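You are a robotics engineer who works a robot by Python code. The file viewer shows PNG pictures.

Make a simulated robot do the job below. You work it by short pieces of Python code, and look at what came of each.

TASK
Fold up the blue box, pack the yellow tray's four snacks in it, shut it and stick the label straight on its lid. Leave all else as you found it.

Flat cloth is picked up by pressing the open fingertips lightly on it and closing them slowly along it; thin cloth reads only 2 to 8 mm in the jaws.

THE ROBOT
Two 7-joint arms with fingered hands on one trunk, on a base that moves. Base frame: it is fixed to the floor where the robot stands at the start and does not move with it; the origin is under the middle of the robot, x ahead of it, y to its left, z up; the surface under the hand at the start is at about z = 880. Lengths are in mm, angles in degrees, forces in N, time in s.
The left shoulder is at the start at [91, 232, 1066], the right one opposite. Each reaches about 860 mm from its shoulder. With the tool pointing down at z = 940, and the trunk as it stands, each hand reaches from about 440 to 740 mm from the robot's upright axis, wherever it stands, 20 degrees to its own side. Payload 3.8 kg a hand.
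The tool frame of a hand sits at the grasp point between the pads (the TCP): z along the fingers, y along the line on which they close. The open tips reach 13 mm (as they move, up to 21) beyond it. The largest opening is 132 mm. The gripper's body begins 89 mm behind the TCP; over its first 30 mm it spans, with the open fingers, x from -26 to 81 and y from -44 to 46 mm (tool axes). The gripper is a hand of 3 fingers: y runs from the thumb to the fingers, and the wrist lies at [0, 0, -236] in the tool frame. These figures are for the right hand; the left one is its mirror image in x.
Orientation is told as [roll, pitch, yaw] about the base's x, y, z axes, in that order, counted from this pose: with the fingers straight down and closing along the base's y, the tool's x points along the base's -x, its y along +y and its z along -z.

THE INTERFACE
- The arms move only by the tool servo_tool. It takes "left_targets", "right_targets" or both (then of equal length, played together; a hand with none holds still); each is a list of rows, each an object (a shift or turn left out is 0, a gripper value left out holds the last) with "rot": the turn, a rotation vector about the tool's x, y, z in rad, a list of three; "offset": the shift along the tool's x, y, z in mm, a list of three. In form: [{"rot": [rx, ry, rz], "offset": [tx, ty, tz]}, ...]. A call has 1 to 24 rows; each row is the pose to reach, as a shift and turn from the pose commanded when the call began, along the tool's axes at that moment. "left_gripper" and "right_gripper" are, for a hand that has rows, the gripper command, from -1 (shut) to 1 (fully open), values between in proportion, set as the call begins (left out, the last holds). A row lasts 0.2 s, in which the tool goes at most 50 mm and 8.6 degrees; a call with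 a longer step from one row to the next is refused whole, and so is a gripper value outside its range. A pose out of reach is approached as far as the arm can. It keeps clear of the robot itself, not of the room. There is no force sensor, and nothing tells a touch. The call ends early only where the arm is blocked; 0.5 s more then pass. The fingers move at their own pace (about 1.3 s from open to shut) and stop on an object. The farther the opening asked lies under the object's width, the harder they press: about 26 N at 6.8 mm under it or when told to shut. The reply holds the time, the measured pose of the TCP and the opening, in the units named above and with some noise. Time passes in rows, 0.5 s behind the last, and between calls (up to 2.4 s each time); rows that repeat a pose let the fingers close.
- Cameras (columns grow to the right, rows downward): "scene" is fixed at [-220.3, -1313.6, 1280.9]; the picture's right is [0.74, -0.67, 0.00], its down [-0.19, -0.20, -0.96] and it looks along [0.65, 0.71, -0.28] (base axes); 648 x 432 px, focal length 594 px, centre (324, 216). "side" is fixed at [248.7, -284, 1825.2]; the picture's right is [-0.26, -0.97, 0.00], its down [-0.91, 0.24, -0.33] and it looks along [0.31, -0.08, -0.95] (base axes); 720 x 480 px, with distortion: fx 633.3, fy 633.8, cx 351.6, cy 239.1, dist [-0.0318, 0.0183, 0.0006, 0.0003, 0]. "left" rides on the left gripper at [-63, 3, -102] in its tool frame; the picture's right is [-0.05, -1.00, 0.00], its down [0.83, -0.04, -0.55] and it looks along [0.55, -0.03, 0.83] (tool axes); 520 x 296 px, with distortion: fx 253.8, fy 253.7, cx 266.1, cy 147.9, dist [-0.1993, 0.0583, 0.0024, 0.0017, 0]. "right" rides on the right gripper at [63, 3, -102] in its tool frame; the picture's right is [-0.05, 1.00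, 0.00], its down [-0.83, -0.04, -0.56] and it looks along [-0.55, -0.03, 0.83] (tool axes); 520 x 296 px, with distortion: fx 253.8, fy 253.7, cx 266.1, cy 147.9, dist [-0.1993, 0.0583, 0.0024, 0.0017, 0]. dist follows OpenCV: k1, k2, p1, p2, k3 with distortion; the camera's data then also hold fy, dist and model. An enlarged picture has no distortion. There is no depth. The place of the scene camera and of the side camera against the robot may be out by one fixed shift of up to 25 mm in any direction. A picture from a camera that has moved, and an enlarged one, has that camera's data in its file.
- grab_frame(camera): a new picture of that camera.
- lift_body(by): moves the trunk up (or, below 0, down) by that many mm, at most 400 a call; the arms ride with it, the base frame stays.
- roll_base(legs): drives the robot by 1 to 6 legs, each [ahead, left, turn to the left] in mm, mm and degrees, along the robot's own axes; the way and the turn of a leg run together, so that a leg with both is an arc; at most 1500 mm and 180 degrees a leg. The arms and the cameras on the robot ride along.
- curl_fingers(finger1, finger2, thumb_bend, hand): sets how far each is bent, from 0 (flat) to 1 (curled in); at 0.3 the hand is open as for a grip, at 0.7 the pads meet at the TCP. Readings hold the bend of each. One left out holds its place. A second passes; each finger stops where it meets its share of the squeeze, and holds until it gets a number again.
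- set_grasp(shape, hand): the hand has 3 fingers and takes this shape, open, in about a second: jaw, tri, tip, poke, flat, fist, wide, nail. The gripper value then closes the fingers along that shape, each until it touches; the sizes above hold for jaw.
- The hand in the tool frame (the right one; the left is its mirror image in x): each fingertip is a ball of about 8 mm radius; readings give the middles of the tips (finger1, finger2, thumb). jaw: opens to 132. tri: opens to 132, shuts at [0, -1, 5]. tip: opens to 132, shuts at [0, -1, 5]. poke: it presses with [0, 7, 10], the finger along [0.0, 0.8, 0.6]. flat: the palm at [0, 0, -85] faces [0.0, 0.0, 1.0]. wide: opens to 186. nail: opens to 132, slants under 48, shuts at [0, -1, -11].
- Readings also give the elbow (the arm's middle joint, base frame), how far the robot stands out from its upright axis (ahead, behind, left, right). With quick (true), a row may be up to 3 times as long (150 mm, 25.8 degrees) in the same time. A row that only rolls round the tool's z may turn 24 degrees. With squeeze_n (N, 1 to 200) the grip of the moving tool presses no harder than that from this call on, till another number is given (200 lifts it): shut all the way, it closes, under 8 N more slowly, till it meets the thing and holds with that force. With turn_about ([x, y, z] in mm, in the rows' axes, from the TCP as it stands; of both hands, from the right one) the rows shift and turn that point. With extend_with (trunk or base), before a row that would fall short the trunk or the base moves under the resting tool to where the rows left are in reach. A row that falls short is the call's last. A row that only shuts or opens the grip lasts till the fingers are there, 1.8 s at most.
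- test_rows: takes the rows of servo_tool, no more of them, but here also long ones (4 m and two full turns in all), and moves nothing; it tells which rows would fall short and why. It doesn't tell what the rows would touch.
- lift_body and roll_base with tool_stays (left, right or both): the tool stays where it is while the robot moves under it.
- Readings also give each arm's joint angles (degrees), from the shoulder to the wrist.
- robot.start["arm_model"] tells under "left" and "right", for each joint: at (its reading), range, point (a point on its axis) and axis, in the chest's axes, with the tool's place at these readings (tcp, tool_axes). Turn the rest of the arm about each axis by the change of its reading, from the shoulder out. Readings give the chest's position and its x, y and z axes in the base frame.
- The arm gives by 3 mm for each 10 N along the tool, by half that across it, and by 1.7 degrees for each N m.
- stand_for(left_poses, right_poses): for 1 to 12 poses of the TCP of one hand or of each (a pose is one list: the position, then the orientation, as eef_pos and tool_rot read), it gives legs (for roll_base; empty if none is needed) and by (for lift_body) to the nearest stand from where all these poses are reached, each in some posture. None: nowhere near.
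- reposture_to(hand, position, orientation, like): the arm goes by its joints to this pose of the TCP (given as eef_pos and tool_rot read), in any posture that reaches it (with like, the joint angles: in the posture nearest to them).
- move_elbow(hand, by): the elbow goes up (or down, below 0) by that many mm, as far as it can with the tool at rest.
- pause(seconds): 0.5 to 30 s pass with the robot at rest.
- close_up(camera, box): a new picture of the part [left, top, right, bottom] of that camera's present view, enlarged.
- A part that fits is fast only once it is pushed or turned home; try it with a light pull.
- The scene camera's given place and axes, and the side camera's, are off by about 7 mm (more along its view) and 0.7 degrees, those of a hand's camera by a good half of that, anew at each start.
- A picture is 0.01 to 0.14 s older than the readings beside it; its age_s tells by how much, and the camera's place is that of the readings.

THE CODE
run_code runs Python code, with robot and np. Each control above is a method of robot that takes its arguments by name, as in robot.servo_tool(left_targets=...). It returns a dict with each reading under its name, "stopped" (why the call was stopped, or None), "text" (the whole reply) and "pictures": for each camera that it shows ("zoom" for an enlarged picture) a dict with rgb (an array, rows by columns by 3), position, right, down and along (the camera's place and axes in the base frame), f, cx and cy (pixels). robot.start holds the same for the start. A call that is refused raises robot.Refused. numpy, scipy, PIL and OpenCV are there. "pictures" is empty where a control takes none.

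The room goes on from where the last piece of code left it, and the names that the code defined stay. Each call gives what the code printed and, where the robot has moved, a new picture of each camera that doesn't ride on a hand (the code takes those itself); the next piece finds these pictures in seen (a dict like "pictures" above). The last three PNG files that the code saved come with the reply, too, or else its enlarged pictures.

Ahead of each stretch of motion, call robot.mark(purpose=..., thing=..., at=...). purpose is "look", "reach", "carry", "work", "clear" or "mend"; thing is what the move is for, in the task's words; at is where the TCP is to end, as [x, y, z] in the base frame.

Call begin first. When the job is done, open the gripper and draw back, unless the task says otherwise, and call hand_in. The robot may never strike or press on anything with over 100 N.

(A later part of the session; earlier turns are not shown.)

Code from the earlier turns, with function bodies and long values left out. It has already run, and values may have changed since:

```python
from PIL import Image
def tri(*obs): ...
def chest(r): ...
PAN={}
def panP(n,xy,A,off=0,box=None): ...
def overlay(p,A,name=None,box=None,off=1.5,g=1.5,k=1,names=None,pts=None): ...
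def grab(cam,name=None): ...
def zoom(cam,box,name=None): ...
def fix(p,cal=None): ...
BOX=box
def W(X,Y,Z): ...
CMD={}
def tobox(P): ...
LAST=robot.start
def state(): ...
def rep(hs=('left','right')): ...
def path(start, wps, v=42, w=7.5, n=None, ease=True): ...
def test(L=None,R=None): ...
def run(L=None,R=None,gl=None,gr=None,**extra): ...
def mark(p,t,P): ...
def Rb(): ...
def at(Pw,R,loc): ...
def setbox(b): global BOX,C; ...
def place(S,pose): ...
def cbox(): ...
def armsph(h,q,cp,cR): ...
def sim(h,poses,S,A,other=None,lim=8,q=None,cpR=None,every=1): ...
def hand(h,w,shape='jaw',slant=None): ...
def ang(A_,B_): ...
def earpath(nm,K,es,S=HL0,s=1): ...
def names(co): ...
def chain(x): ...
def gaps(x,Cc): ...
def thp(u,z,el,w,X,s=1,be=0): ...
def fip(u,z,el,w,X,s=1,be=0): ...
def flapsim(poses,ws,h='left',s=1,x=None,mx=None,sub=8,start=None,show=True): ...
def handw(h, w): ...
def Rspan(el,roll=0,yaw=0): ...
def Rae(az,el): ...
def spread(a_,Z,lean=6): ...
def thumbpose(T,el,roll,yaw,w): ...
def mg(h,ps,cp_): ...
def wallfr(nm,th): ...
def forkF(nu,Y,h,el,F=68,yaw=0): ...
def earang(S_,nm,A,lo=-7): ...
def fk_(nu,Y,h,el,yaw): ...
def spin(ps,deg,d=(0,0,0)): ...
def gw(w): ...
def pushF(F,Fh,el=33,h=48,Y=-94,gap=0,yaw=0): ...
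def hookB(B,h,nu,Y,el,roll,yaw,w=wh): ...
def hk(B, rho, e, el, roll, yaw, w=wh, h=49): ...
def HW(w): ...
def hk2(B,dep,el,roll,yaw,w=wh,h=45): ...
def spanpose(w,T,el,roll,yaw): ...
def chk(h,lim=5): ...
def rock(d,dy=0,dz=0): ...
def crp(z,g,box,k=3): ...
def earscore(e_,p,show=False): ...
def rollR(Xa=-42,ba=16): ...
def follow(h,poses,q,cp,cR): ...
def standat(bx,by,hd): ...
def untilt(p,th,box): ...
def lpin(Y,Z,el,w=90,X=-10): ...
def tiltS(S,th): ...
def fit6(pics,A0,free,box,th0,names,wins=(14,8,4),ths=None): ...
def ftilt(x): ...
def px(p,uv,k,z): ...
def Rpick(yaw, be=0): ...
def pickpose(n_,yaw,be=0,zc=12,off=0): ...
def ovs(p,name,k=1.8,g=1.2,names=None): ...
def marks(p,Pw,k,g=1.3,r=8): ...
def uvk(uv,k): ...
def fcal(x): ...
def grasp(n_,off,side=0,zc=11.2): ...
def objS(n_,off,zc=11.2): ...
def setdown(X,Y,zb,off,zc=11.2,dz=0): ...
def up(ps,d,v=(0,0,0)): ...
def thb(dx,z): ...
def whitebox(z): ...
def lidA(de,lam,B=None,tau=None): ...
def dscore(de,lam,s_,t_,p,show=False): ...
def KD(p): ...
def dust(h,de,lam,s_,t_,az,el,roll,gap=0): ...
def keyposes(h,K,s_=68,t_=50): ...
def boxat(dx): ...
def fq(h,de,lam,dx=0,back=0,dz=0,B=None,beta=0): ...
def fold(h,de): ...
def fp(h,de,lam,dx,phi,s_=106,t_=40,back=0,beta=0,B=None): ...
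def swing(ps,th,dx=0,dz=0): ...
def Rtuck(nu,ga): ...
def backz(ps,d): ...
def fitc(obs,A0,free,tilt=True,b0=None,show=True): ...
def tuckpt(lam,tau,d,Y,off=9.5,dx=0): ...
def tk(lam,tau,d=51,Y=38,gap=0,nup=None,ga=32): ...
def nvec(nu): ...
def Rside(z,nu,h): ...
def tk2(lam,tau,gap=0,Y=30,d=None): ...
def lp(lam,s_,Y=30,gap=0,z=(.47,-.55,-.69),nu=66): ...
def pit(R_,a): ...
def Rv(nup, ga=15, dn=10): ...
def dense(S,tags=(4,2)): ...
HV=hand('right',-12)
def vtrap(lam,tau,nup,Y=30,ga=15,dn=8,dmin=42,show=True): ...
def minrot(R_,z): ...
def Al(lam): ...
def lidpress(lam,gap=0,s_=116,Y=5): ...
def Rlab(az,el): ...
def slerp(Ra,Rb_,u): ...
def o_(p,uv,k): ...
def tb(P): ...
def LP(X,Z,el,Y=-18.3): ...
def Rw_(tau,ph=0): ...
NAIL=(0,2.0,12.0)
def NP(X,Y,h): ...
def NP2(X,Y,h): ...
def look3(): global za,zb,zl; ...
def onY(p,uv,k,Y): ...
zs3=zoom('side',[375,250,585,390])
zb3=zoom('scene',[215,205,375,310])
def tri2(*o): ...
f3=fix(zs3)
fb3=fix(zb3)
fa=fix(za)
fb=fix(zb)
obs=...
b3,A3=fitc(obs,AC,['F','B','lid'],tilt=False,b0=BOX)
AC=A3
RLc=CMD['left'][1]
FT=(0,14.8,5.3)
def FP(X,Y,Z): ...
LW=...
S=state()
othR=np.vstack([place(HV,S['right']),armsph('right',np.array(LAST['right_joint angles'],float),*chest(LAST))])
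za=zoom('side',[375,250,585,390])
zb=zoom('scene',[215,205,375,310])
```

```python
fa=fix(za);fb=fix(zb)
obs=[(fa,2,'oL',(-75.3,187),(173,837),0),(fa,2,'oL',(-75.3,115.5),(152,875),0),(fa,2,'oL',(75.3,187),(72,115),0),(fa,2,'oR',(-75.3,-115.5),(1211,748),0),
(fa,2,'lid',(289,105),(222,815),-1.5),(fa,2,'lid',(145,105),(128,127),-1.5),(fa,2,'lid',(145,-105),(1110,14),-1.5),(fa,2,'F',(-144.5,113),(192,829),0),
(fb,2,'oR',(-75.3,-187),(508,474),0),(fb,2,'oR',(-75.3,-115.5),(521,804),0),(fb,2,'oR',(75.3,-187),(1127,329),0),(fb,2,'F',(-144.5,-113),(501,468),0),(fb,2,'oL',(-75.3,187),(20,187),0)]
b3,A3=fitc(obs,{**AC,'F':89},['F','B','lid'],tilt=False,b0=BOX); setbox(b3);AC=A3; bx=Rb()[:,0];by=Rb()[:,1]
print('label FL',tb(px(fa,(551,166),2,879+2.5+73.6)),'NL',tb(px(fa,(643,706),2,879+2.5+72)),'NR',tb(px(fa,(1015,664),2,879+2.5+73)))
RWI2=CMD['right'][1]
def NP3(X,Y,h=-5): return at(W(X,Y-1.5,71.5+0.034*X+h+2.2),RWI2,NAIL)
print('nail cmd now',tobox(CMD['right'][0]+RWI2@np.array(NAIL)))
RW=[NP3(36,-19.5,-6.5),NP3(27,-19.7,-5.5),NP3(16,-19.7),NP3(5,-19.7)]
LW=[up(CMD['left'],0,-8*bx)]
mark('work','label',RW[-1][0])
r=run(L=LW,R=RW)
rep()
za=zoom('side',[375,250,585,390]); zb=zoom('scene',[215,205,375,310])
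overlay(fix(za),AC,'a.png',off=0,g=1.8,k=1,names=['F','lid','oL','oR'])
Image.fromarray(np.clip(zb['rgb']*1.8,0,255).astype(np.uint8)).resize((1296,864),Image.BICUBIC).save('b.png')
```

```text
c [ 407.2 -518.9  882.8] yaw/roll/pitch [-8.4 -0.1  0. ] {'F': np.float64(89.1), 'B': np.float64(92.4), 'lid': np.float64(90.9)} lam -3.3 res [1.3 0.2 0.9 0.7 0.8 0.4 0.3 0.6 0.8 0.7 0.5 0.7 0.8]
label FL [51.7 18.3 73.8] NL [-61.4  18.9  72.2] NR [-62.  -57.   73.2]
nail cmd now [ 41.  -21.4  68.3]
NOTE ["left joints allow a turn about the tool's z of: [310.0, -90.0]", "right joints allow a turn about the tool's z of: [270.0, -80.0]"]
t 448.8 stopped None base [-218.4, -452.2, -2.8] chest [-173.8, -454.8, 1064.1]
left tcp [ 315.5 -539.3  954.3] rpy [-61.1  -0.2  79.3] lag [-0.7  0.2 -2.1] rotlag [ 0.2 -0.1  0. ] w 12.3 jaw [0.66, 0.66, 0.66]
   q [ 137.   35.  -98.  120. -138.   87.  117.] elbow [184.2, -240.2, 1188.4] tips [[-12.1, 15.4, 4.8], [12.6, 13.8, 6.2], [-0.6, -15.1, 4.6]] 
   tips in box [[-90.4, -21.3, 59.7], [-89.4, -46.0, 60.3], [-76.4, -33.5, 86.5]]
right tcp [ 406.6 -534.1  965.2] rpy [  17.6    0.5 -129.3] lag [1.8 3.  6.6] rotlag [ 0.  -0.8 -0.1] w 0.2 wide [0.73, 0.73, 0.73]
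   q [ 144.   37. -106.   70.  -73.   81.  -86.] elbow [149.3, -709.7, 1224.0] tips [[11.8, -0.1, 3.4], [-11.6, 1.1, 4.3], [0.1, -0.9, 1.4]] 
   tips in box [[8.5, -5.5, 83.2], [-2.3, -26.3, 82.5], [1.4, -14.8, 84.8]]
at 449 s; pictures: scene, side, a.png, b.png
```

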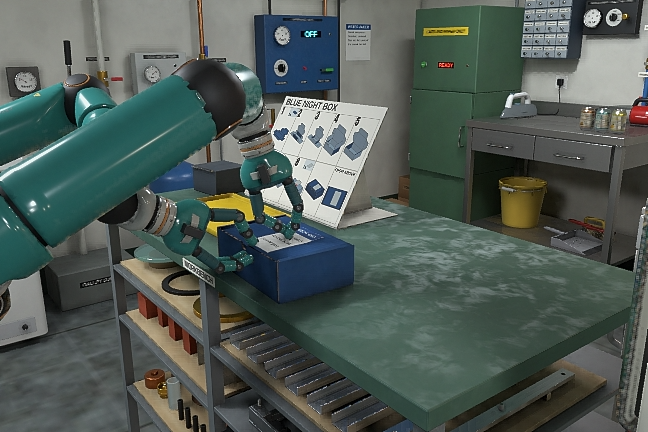

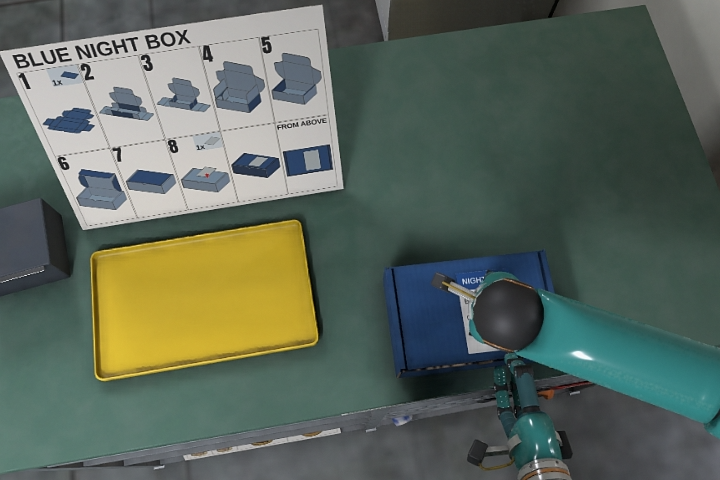

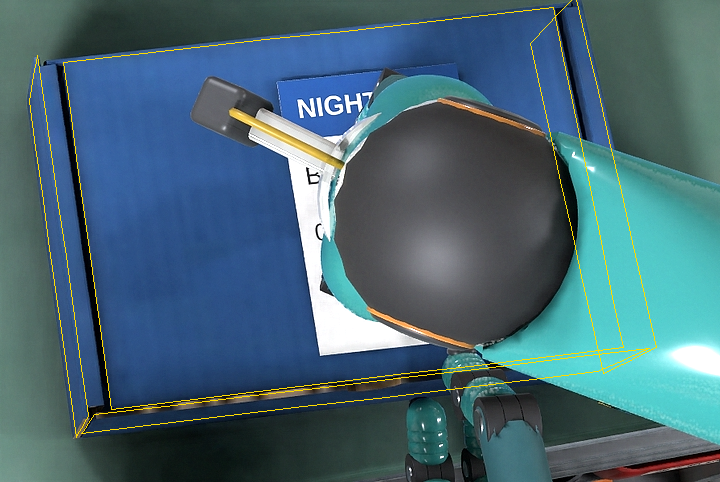

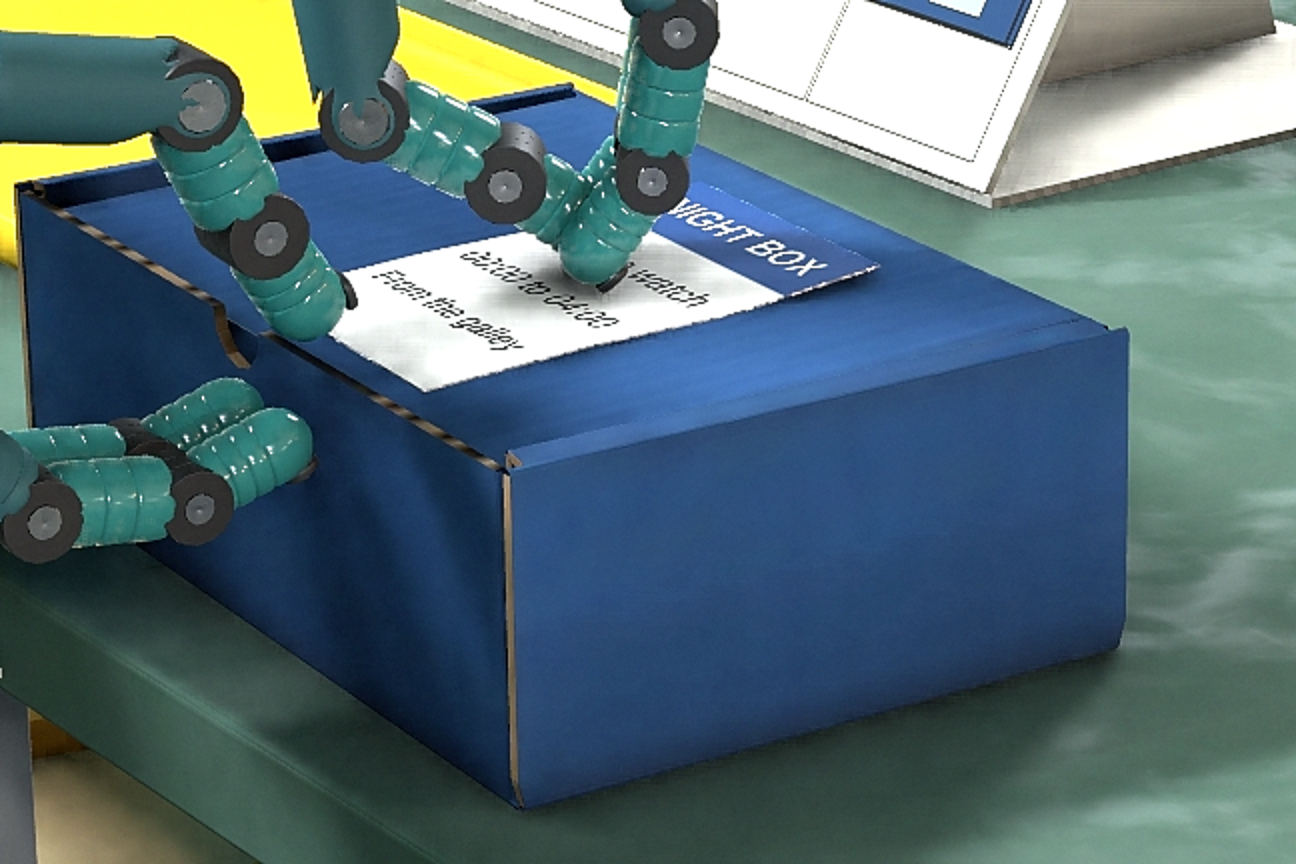

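```python
def NP3(X,Y,h=-4): return at(W(X,Y-2,71.5+0.042*X+h+2.2),RWI2,NAIL)
wp=[NP3(-44,-19.7),NP3(-49,-10),NP3(-44,3),NP3(36,3),NP3(41,-4),NP3(41,-36),NP3(36,-43),NP3(-49,-43)]
RW=path(CMD['right'],wp,v=12.5)
L0=CMD['left']
LEND=(np.array([300,-250,1050.]),Rlab(-15,35))
LW=path(L0,[up(L0,4,-30*bx+12*by),up(L0,25,-48*bx+70*by),(np.array([295,-380,1030.]),slerp(L0[1],LEND[1],.6)),LEND],v=40)
print(len(RW),len(LW))
LWp=LW+[LW[-1]]*(len(RW)-len(LW))
ql=sim('left',LW,hand('left',13),AC,lim=6,every=3)
qls=follow('left',LWp,np.array(LAST['left_joint angles'],float),*chest(LAST))
oth=[np.vstack([place(hand('left',13 if i<12 else 132),p),armsph('left',qls[i][0],*chest(LAST))]) for i,p in enumerate(LWp)]
q=np.array(LAST['right_joint angles'],float)
qrs=follow('right',RW,q,*chest(LAST))
for i,p in enumerate(RW):
    SS=np.vstack([place(HV,p),armsph('right',qrs[i][0],*chest(LAST))]);o=oth[i]
    d=(np.linalg.norm(SS[:,None,:3]-o[None,:,:3],axis=2)-SS[:,None,3]-o[None,:,3]).min()
    print(i,tobox(p[0]+p[1]@np.array(NAIL)).round(),qrs[i][0].round().astype(int),round(d),end=' | ' if i%2==0 else '\n')
test(L=LWp[:24],R=RW[:24])
```

```text
25 10
l 0 [-104.  -27.   80.] [ 136   36  -95  124 -138   90  117]  
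l 3 [-134.   62.  117.] [ 133   56  -87  140 -135   91  109]  
l 6 [-136.  161.  157.] [ 124   82  -71  143 -123   79   86] ERR 7 
l 9 [-145.  250.  171.] [ 111  104  -58  142 -112   63   67]  
0 [ -1. -21.  69.] [138  39 -97  73 -80  86 -83] 42 | 1 [-13. -21.  68.] [137  41 -93  77 -83  88 -80] 37
2 [-25. -22.  68.] [136  42 -91  80 -84  89 -78] 38 | 3 [-37. -22.  68.] [136  43 -90  83 -84  90 -75] 40
4 [-46. -17.  68.] [136  42 -90  85 -84  90 -74] 51 | 5 [-47.  -6.  68.] [136  41 -90  83 -84  90 -73] 67
6 [-40.   1.  68.] [136  39 -90  80 -84  90 -75] 95 | 7 [-28.   1.  69.] [136  38 -90  77 -84  90 -77] 131
8 [-16.   1.  69.] [136  37 -90  73 -84  90 -80] 169 | 9 [-4.  1. 70.] [135  36 -90  70 -84  90 -82] 188
10 [ 8.  1. 70.] [135  35 -91  66 -84  90 -85] 193 | 11 [20.  1. 71.] [135  33 -91  62 -85  90 -88] 199
12 [32.  1. 71.] [134  31 -91  57 -85  90 -91] 180 | 13 [41. -6. 71.] [134  31 -91  55 -85  90 -93] 188
14 [ 41. -18.  71.] [134  34 -91  58 -85  90 -92] 199 | 15 [ 41. -30.  71.] [134  36 -91  60 -86  90 -92] 210
16 [ 39. -41.  71.] [133  38 -91  63 -86  90 -91] 220 | 17 [ 29. -45.  71.] [134  40 -90  67 -86  90 -89] 221
18 [ 17. -45.  70.] [134  42 -90  71 -86  90 -86] 218 | 19 [  5. -45.  70.] [134  43 -90  75 -85  90 -84] 216
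20 [ -7. -45.  69.] [134  44 -90  79 -85  90 -82] 214 | 21 [-19. -45.  69.] [135  45 -90  82 -85  90 -79] 209
22 [-31. -45.  68.] [135  46 -90  85 -85  90 -77] 206 | 23 [-43. -45.  68.] [135  47 -89  88 -85  90 -75] 202
24 [-49. -45.  68.] [135  47 -89  90 -84  90 -74] 201 | 24 rows: every row is in reach
left fingertips at the last pose, as now bent (base frame): [[298.0, -237.0, 1035.0], [294.0, -261.0, 1035.0], [311.0, -253.0, 1060.0]]
right fingertips at the last pose, as now bent (base frame): [[363.0, -545.0, 955.0], [349.0, -564.0, 954.0], [354.0, -553.0, 956.0]]
at 449 s; pictures: scene, side
```

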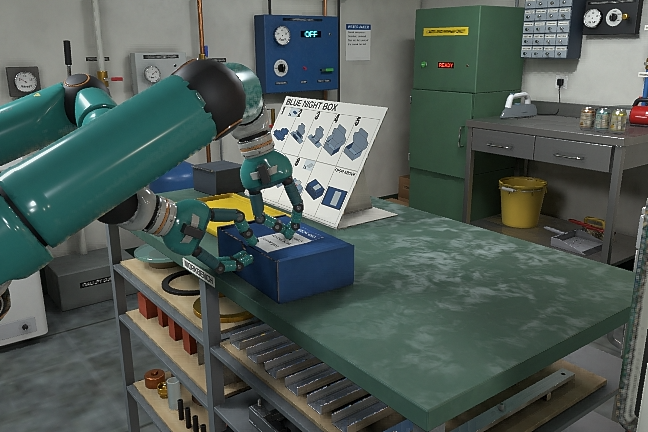

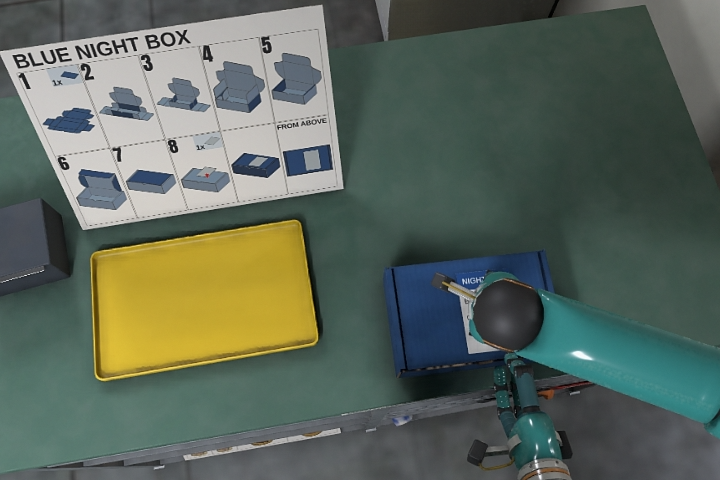

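```python
LEND=(np.array([370,-220,1085.]),Rlab(-15,38))
RW1=path(CMD['right'],[NP3(-48,-19.7)],n=5,ease=False)
LW1=path(L0,[up(L0,4,-28*bx+12*by),up(L0,28,-38*bx+70*by),up(L0,50,-25*bx+125*by)],n=5,ease=False)
LW2=path(LW1[-1],[LEND],v=36)
RW2=path(RW1[-1],[NP3(-49,-6),NP3(-43,3),NP3(36,3),NP3(41,-4),NP3(41,-36),NP3(36,-43),NP3(-49,-43)],v=12.5)
print(len(RW2),len(LW2))
ql=sim('left',LW1,hand('left',13),AC,lim=6,every=1);ql=sim('left',LW2,hand('left',132),AC,lim=15,every=2,q=ql)
mark('work','label',RW2[-1][0])
r=run(L=LW1,R=RW1)
ok=chk('right',11)
zb=zoom('scene',[215,205,375,310])
Image.fromarray(np.clip(zb['rgb']*1.8,0,255).astype(np.uint8)).resize((1296,864),Image.BICUBIC).save('b.png')
za=zoom('side',[375,250,585,390]); overlay(fix(za),AC,'a.png',off=0,g=1.8,k=1,names=['F','lid','oL','oR']);
```

```text
21 8
l 0 [-115.  -21.   82.] [ 136   37  -95  127 -137   92  118]  
l 1 [-120.    7.   93.] [ 136   43  -93  132 -137   93  116]  
l 2 [-125.   35.  105.] [ 134   49  -91  136 -137   93  114]  
l 3 [-119.   63.  116.] [ 132   56  -88  138 -137   91  109]  
l 4 [-112.   91.  128.] [ 130   63  -85  139 -137   88  103]  
l 0 [-110.  106.  133.] [ 128   66  -82  140 -136   87   99]  
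l 2 [-101.  162.  156.] [ 123   79  -73  138 -128   78   85]  
l 4 [-92. 219. 178.] [ 118   90  -65  133 -117   69   70]  
l 6 [-83. 276. 201.] [ 115   97  -60  125 -105   64   53]  
l 7 [-80. 290. 206.] [ 113   99  -58  123 -102   64   48]  
NOTE ["left joints allow a turn about the tool's z of: [300.0, -110.0]", "right joints allow a turn about the tool's z of: [260.0, -90.0]"]
right lag [ 1.1 -0.4  5.4] w 0.2 [0.73, 0.73, 0.73] [[-44.6, -9.5, 80.8], [-56.4, -30.3, 80.4], [-51.8, -18.8, 82.4]]
at 450 s; pictures: scene, side, b.png, a.png
```

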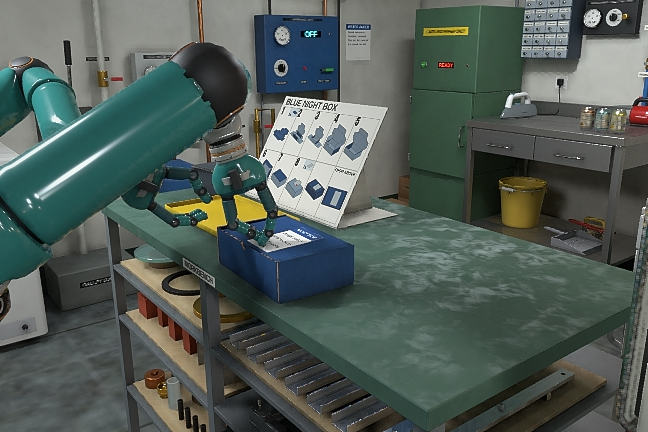

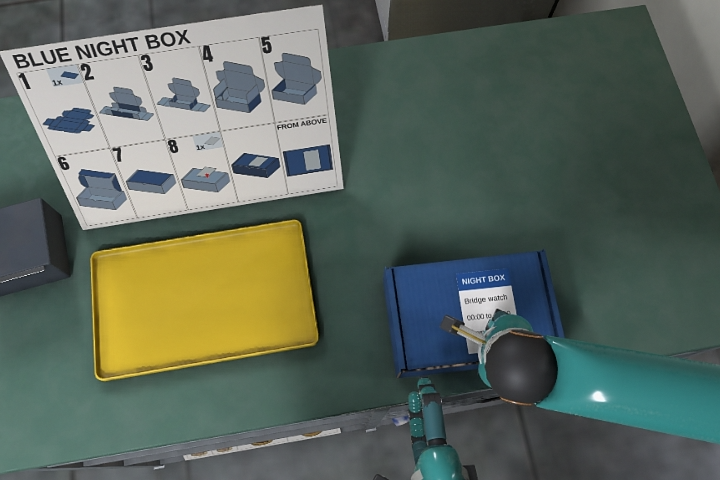

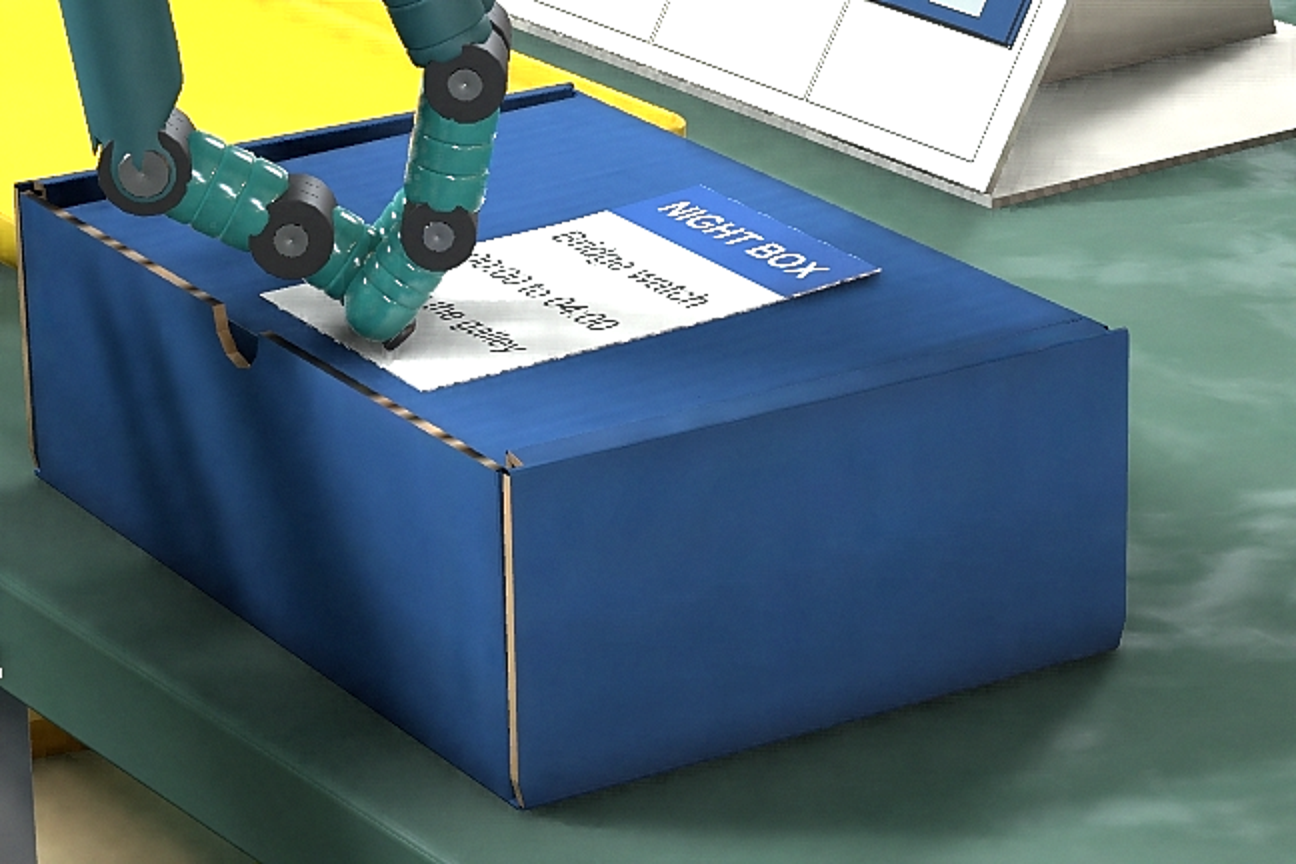

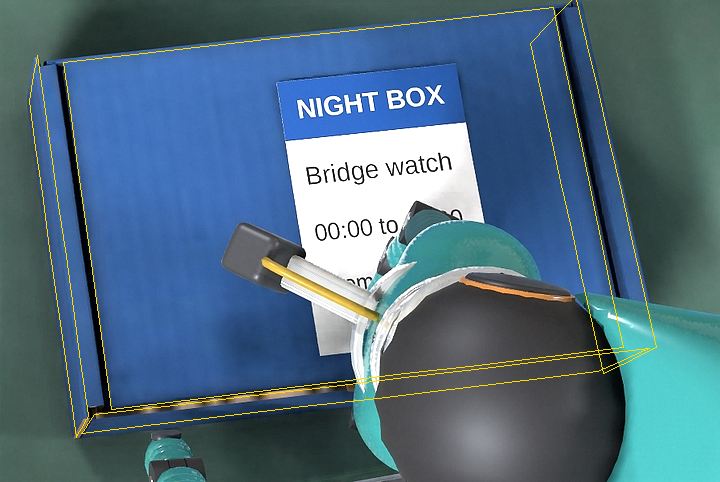

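```python
mark('work','label',RW2[-1][0])
r=run(L=LW2,R=RW2,gl=132)
rep()
zb=zoom('scene',[215,205,375,310])
Image.fromarray(np.clip(zb['rgb']*1.8,0,255).astype(np.uint8)).resize((1296,864),Image.BICUBIC).save('b.png')
za=zoom('side',[375,250,585,390]); overlay(fix(za),AC,'a.png',off=0,g=1.8,k=1,names=['F','lid','oL','oR']);
zc=zoom('scene',[255,222,330,255]);Image.fromarray(np.clip(zc['rgb']*1.5,0,255).astype(np.uint8)).resize((1296,864),Image.BICUBIC).save('c.png')
```

```text
NOTE ["left joints allow a turn about the tool's z of: [220.0, -120.0]", "right joints allow a turn about the tool's z of: [260.0, -90.0]"]
t 454.8 stopped None base [-218.4, -452.2, -2.8] chest [-173.9, -454.2, 1063.2]
left tcp [ 370.1 -219.6 1082.9] rpy [-52.1  -0.2  75.1] lag [ 0.1  0.4 -2.1] rotlag [ 0.2 -0.1  0.1] w 131.1 jaw [0.3, 0.3, 0.31]
   q [ 146.  100.  -96.  123. -102.   57.   50.] elbow [-1.1, 53.9, 1189.7] tips [[-12.6, 73.7, 5.3], [12.3, 74.9, 4.9], [-0.5, -74.8, 3.7]] 
   tips in box [[-119.6, 308.1, 142.7], [-123.5, 283.5, 141.9], [-31.7, 285.4, 260.8]]
right tcp [ 351.5 -550.2  962.7] rpy [  17.4    0.6 -129.2] lag [3.6 2.6 5.3] rotlag [ 0.2 -0.7  0. ] w 0.2 wide [0.73, 0.73, 0.73]
   q [ 147.   46. -106.   89.  -74.   79.  -76.] elbow [132.8, -751.1, 1243.9] tips [[11.8, -0.1, 3.4], [-12.1, 0.5, 3.7], [0.1, -0.9, 1.4]] 
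   tips in box [[-43.6, -29.4, 80.7], [-55.3, -50.3, 80.4], [-50.8, -38.8, 82.3]]
at 455 s; pictures: scene, side, b.png, a.png, c.png
```

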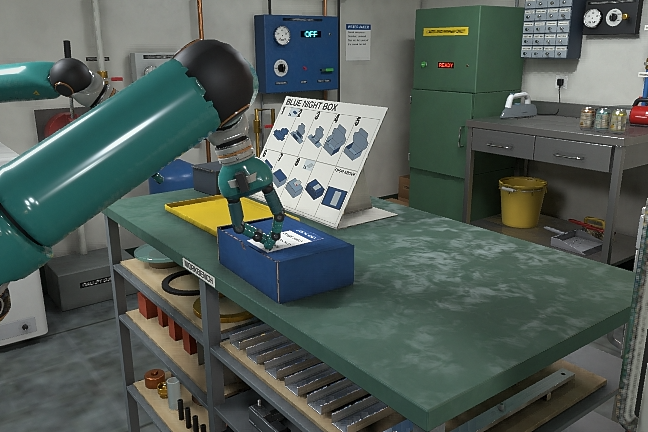

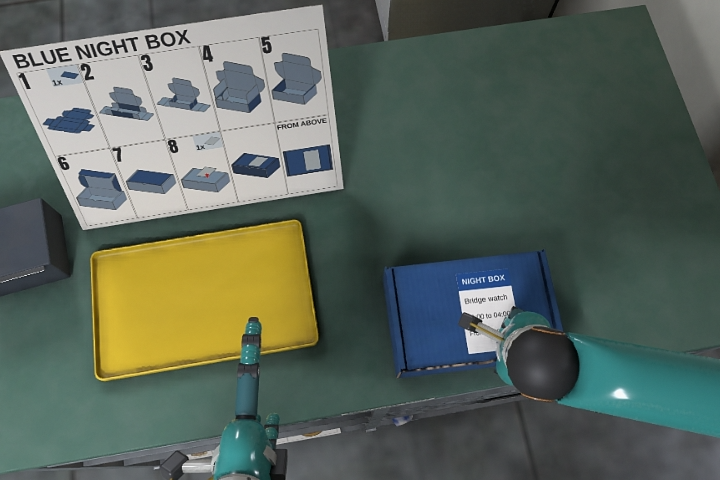

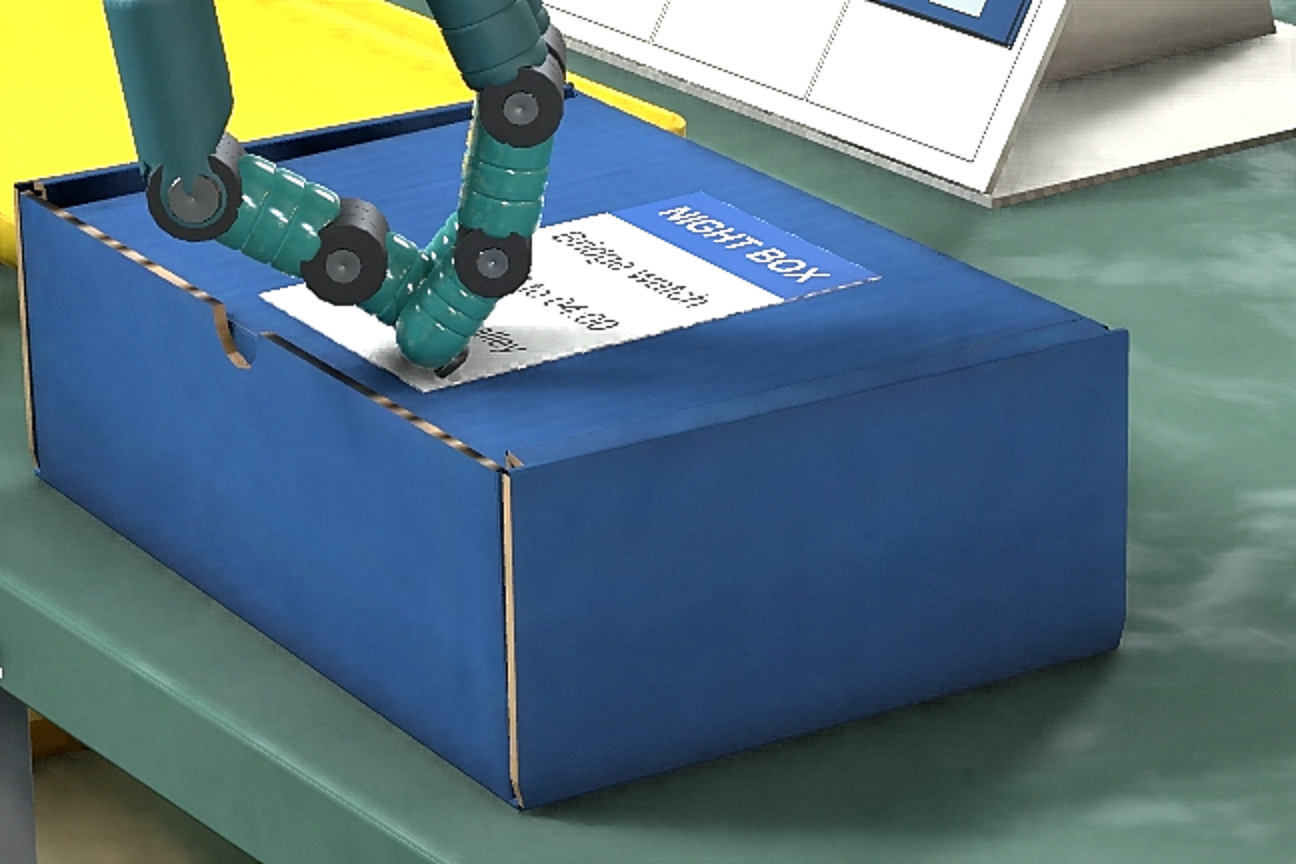

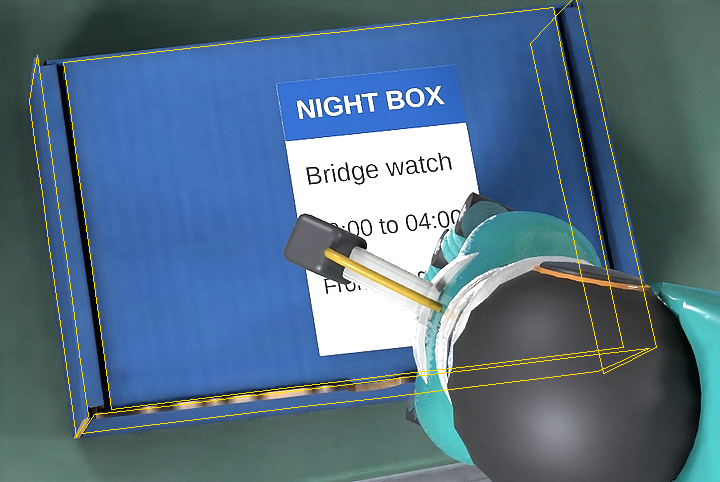

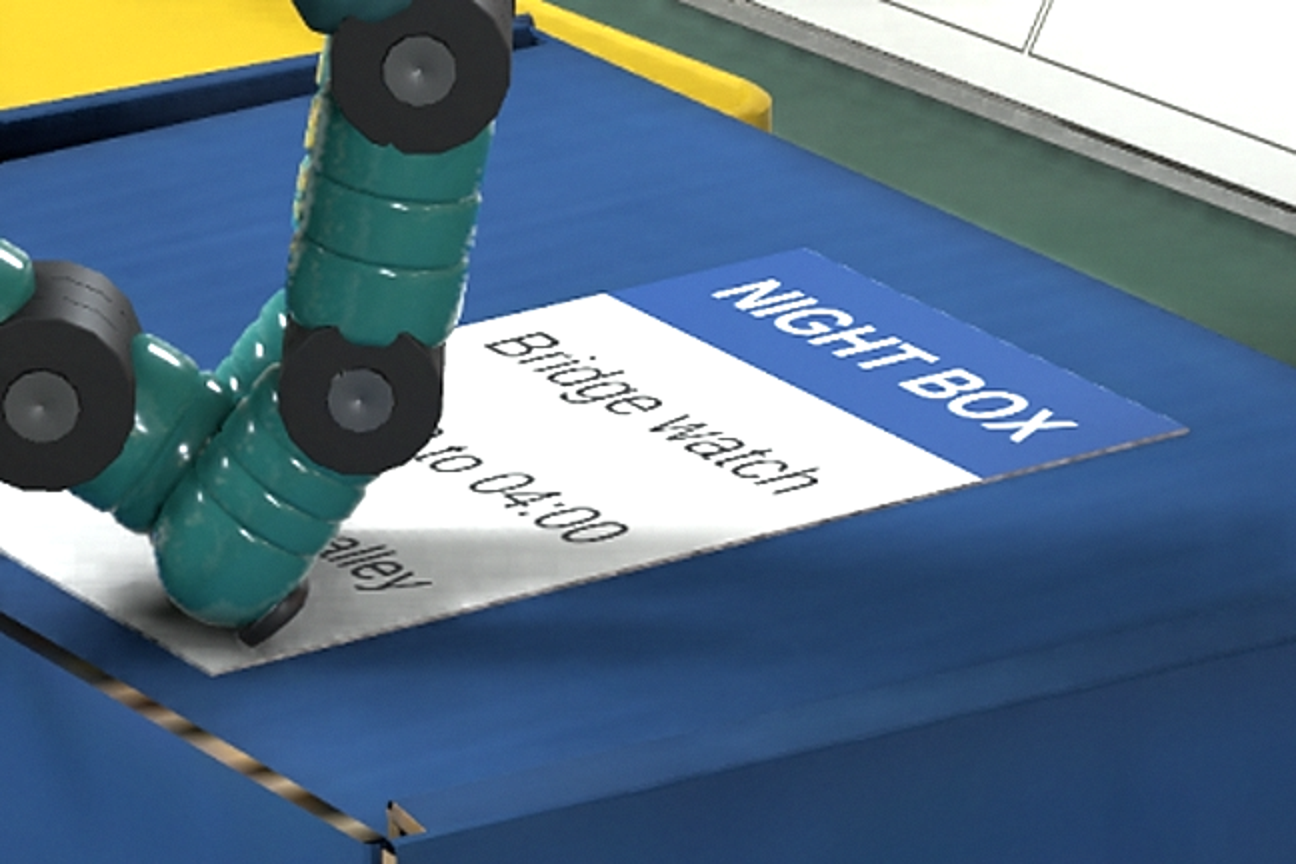

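```python
R0_=CMD['right']
REND=(np.array([330,-730,1090.]),R0_[1])
RW=[up(R0_,14)]+path(up(R0_,14),[up(R0_,75,(0,-15,0)),REND],v=38,ease=False)
RW[-1:]=path(RW[-2],[REND],n=2)
qr=sim('right',RW[2:],hand('right',132),AC,lim=15,every=2)
mark('clear','label',REND[0])
r=run(R=RW,gr=132)
rep()
za=zoom('side',[375,245,585,385]); zb=zoom('scene',[210,205,370,310]); zc=zoom('scene',[240,220,330,258])
Image.fromarray(np.clip(za['rgb']*1.6,0,255).astype(np.uint8)).resize((1440,964),Image.BICUBIC).save('a.png')
Image.fromarray(np.clip(zb['rgb']*1.6,0,255).astype(np.uint8)).resize((1296,864),Image.BICUBIC).save('b.png')
Image.fromarray(np.clip(zc['rgb']*1.3,0,255).astype(np.uint8)).resize((1296,864),Image.BICUBIC).save('c.png')
```

```text
r 0 [-51. -61. 155.] [147  50 -95  85 -75  92 -81]  
r 2 [ -49. -125.  177.] [144  60 -88  89 -79  98 -85]  
r 4 [ -47. -188.  200.] [143  68 -86  91 -80 101 -92]  
r 6 [ -46. -220.  211.] [143  72 -85  90 -80 103 -96]  
NOTE ["right joints allow a turn about the tool's z of: [270.0, -70.0]"]
t 457.0 stopped None base [-218.4, -452.2, -2.8] chest [-173.8, -454.4, 1062.5]
left tcp [ 370.4 -219.9 1083.2] rpy [-52.1  -0.2  75.1] lag [ 0.4  0.1 -1.8] rotlag [ 0.2 -0.1  0.1] w 131.1 jaw [0.3, 0.3, 0.31]
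   q [ 146.  100.  -96.  123. -102.   57.   50.] elbow [-1.1, 53.9, 1189.7] tips [[-12.6, 73.7, 5.3], [12.3, 74.9, 4.9], [-0.5, -74.8, 3.7]] 
   tips in box [[-119.3, 307.8, 143.0], [-123.2, 283.2, 142.2], [-31.3, 285.2, 261.1]]
right tcp [ 329.2 -731.  1088.2] rpy [  17.     0.1 -129.3] lag [-0.8 -1.  -1.8] rotlag [ 0.1 -0.1 -0.1] w 185.9 wide [0.02, 0.02, 0.0]
   q [ 155.   72. -102.   91.  -74.   95.  -98.] elbow [50.7, -877.4, 1261.8] tips [[12.3, 102.1, -13.3], [-12.1, 102.0, -13.0], [0.3, -102.1, -15.7]] 
   tips in box [[40.5, -258.9, 252.0], [27.9, -279.8, 251.6], [-133.7, -168.4, 194.5]]
at 457 s; pictures: scene, side, a.png, b.png, c.png
```

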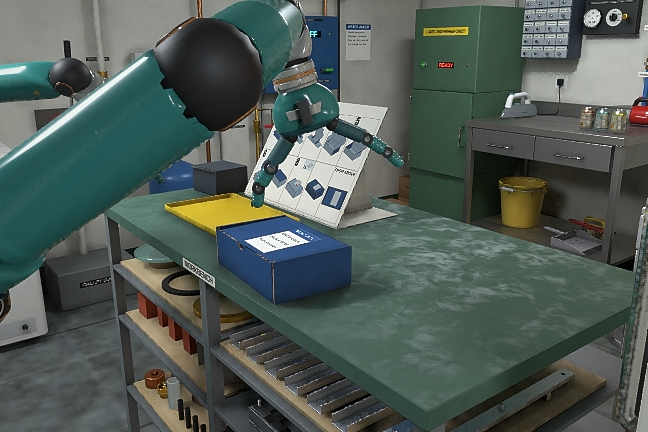

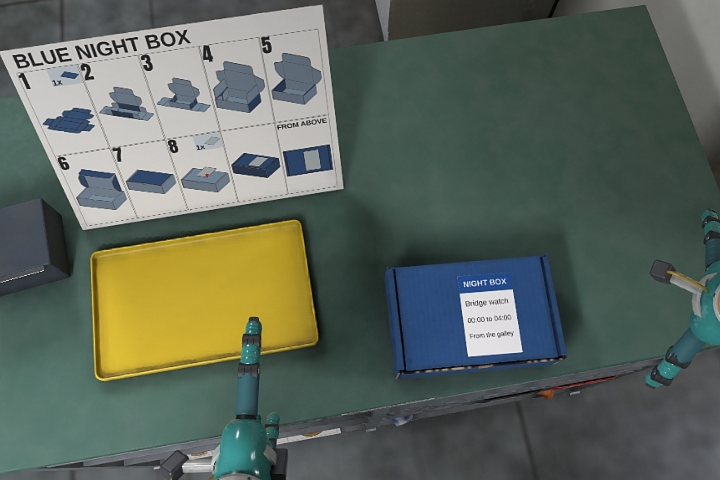

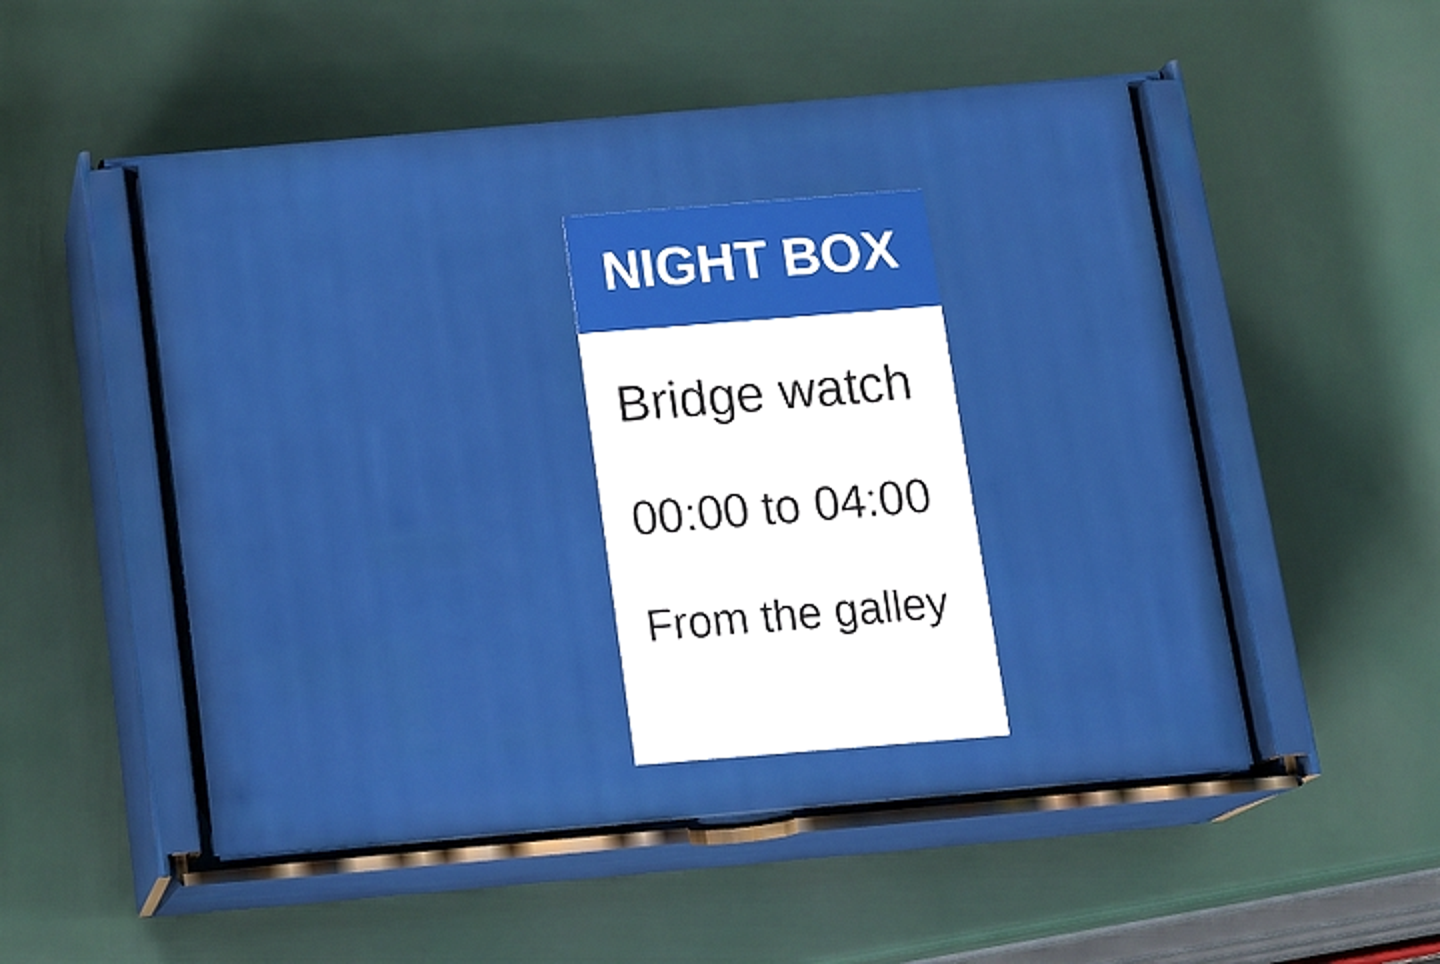

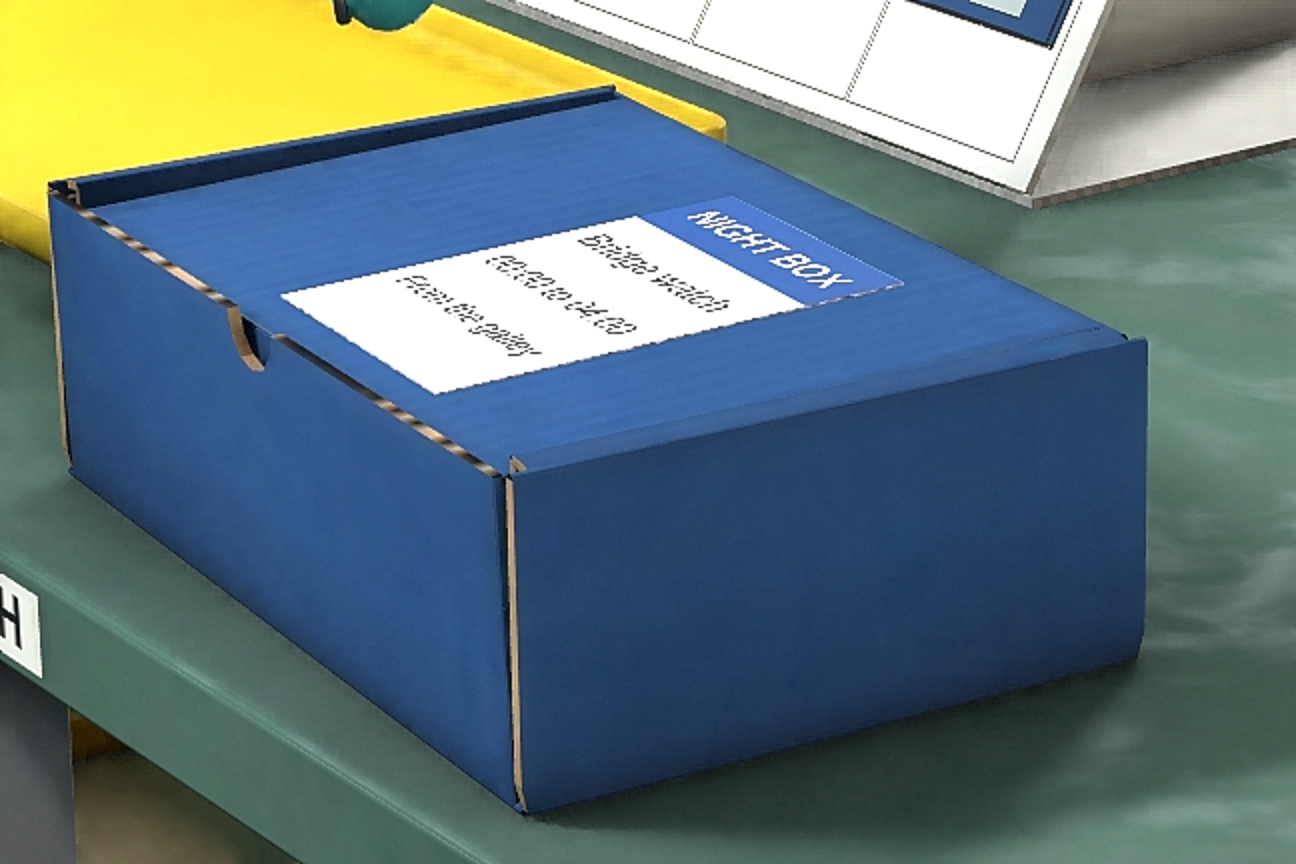

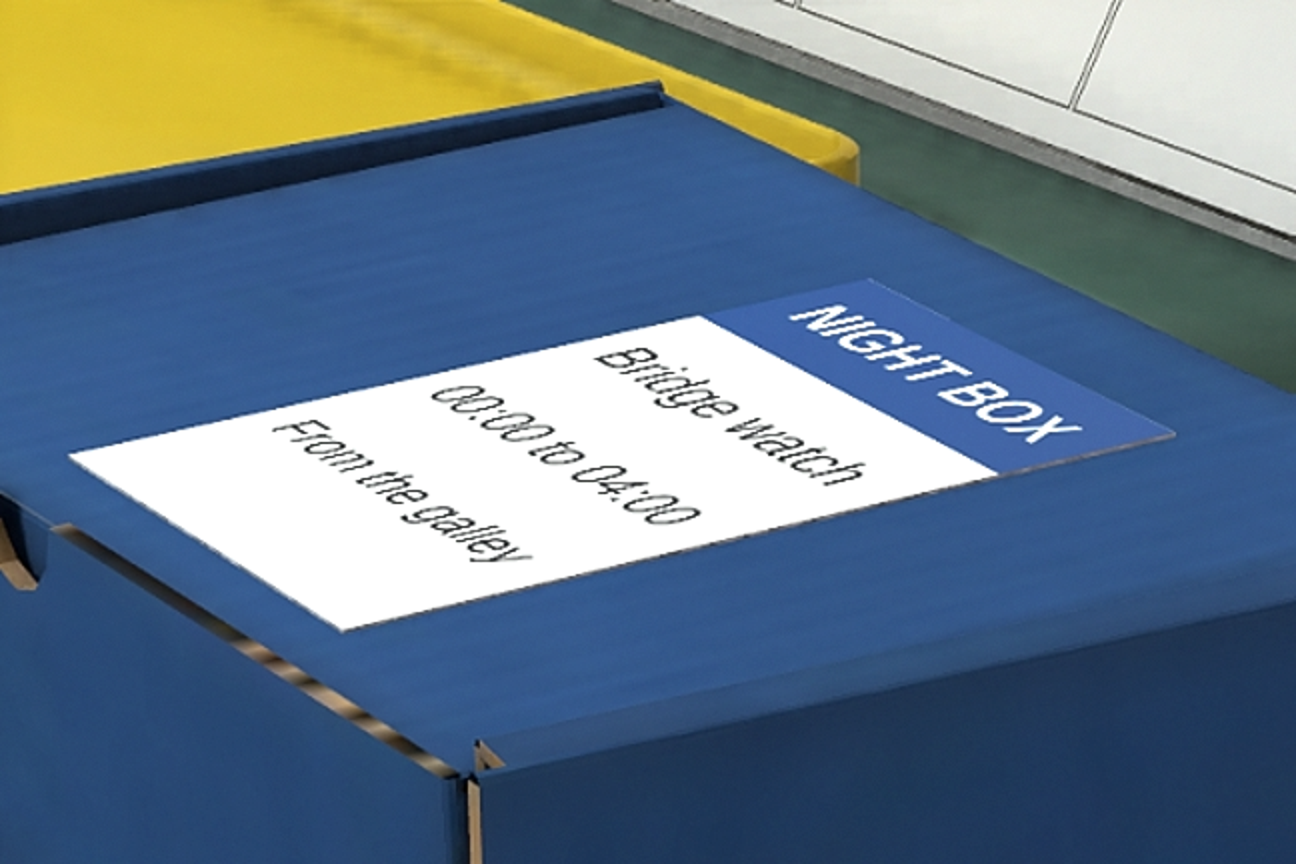

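```python
fa=fix(za);fb=fix(zb);fc=fix(zc);old=dict(BOX)
obs=[(fa,2,'oL',(-75.3,187),(164,877),0),(fa,2,'oL',(-75.3,115.5),(145,916),0),(fa,2,'oL',(75.3,187),(85,152),0),(fa,2,'oR',(-75.3,-115.5),(1217,820),0),(fa,2,'oR',(-75.3,-187),(1316,776),0),(fa,2,'oR',(75.3,-187),(1174,61),0),
(fa,2,'lid',(289,105),(214,857),-1.5),(fa,2,'lid',(289,-105),(1252,768),-1.5),(fa,2,'lid',(145,105),(138,168),-1.5),(fa,2,'lid',(145,-105),(1128,84),-1.5),(fa,2,'F',(-144.5,113),(184,879),0),(fa,2,'F',(-144.5,-113),(1298,780),0),
(fb,2,'oR',(-75.3,-187),(510,479),0),(fb,2,'oR',(-75.3,-115.5),(523,811),0),(fb,2,'oR',(75.3,-187),(1145,339),0),(fb,2,'F',(-144.5,-113),(497,476),0),(fb,2,'oL',(-75.3,187),(51,184),0),(fb,2,'oL',(75.3,187),(614,86),0),(fb,2,'lid',(289,105),(88,208),-1.5),(fb,2,'lid',(145,105),(619,99),-1.5)]
b3,A3=fitc(obs,AC,['F','B','lid','oL','oR'],tilt=False,b0=BOX); print('moved',b3['c']-old['c'],b3['yaw']-old['yaw']); setbox(b3);AC=A3
LC={}
for n_,(u1,u2) in {'FL':((563,216),(871,279)),'FR':((921,189),(1174,434)),'NL':((635,765),(69,455)),'NR':((1010,735),(344,631))}.items():
    c_=tri(o_(fa,u1,2),o_(fc,u2,2)); LC[n_]=tb(c_[0]); print(n_,LC[n_],np.round(c_[1],1))
print('lid',tobox(panP('lid',PAN['lid'][3],AC,-1.5,cbox())).round(1))
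d_=(LC['FL']+LC['FR']-LC['NL']-LC['NR'])/2;print('centre',np.mean(list(LC.values()),0),'skew',np.degrees(np.arctan2(d_[1],d_[0])))
for X,Y in ((-75.3,117),(-75.3,-117)):
    P=W(X,Y,0); print('front corner to bench edge',P[0]-(294+0.1*(P[1]+580)))
st=robot.start['pictures'];n1=grab('side');n2=grab('scene')
I=Image.new('RGB',(1440,912));I.paste(Image.fromarray(st['side']['rgb']),(0,0));I.paste(Image.fromarray(n1['rgb']),(720,0));I.paste(Image.fromarray(st['scene']['rgb']),(0,480));I.paste(Image.fromarray(n2['rgb']),(720,480));I.save('a.png')
Image.fromarray(grab('right')['rgb']).resize((1040,592)).save('b.png')
```

```text
c [ 402.5 -518.5  882.8] yaw/roll/pitch [-10.1  -0.1   0. ] {'F': np.float64(88.0), 'B': np.float64(92.4), 'lid': np.float64(89.4), 'oL': np.float64(89.4), 'oR': np.float64(89.5)} lam -1.8 res [0.7 0.1 0.3 2.3 0.9 0.4 0.9 0.4 0.9 0.5 0.5 0.5 0.5 1.  0.2 0.4 0.6 0.3 2.4 0.7]
moved [-4.7  0.4 -0. ] -1.7481812278632631
FL [52.6 18.1 73.5] [0.3 0.3]
FR [ 51.9 -57.6  73.4] [0.2 0.2]
NL [-61.3  19.2  69.9] [0.4 0.4]
NR [-61.9 -57.2  69.8] [0.4 0.4]
lid [[  71.   105.    73.9]
 [ -72.9  105.    69.4]
 [ -72.9 -105.    69.4]
 [  71.  -105.    73.9]]
centre [ -4.7 -19.4  71.7] skew -0.3774370930119845
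front corner to bench edge 35.94748529125445
front corner to bench edge 17.84651841971487
at 457 s; pictures: a.png, b.png
```

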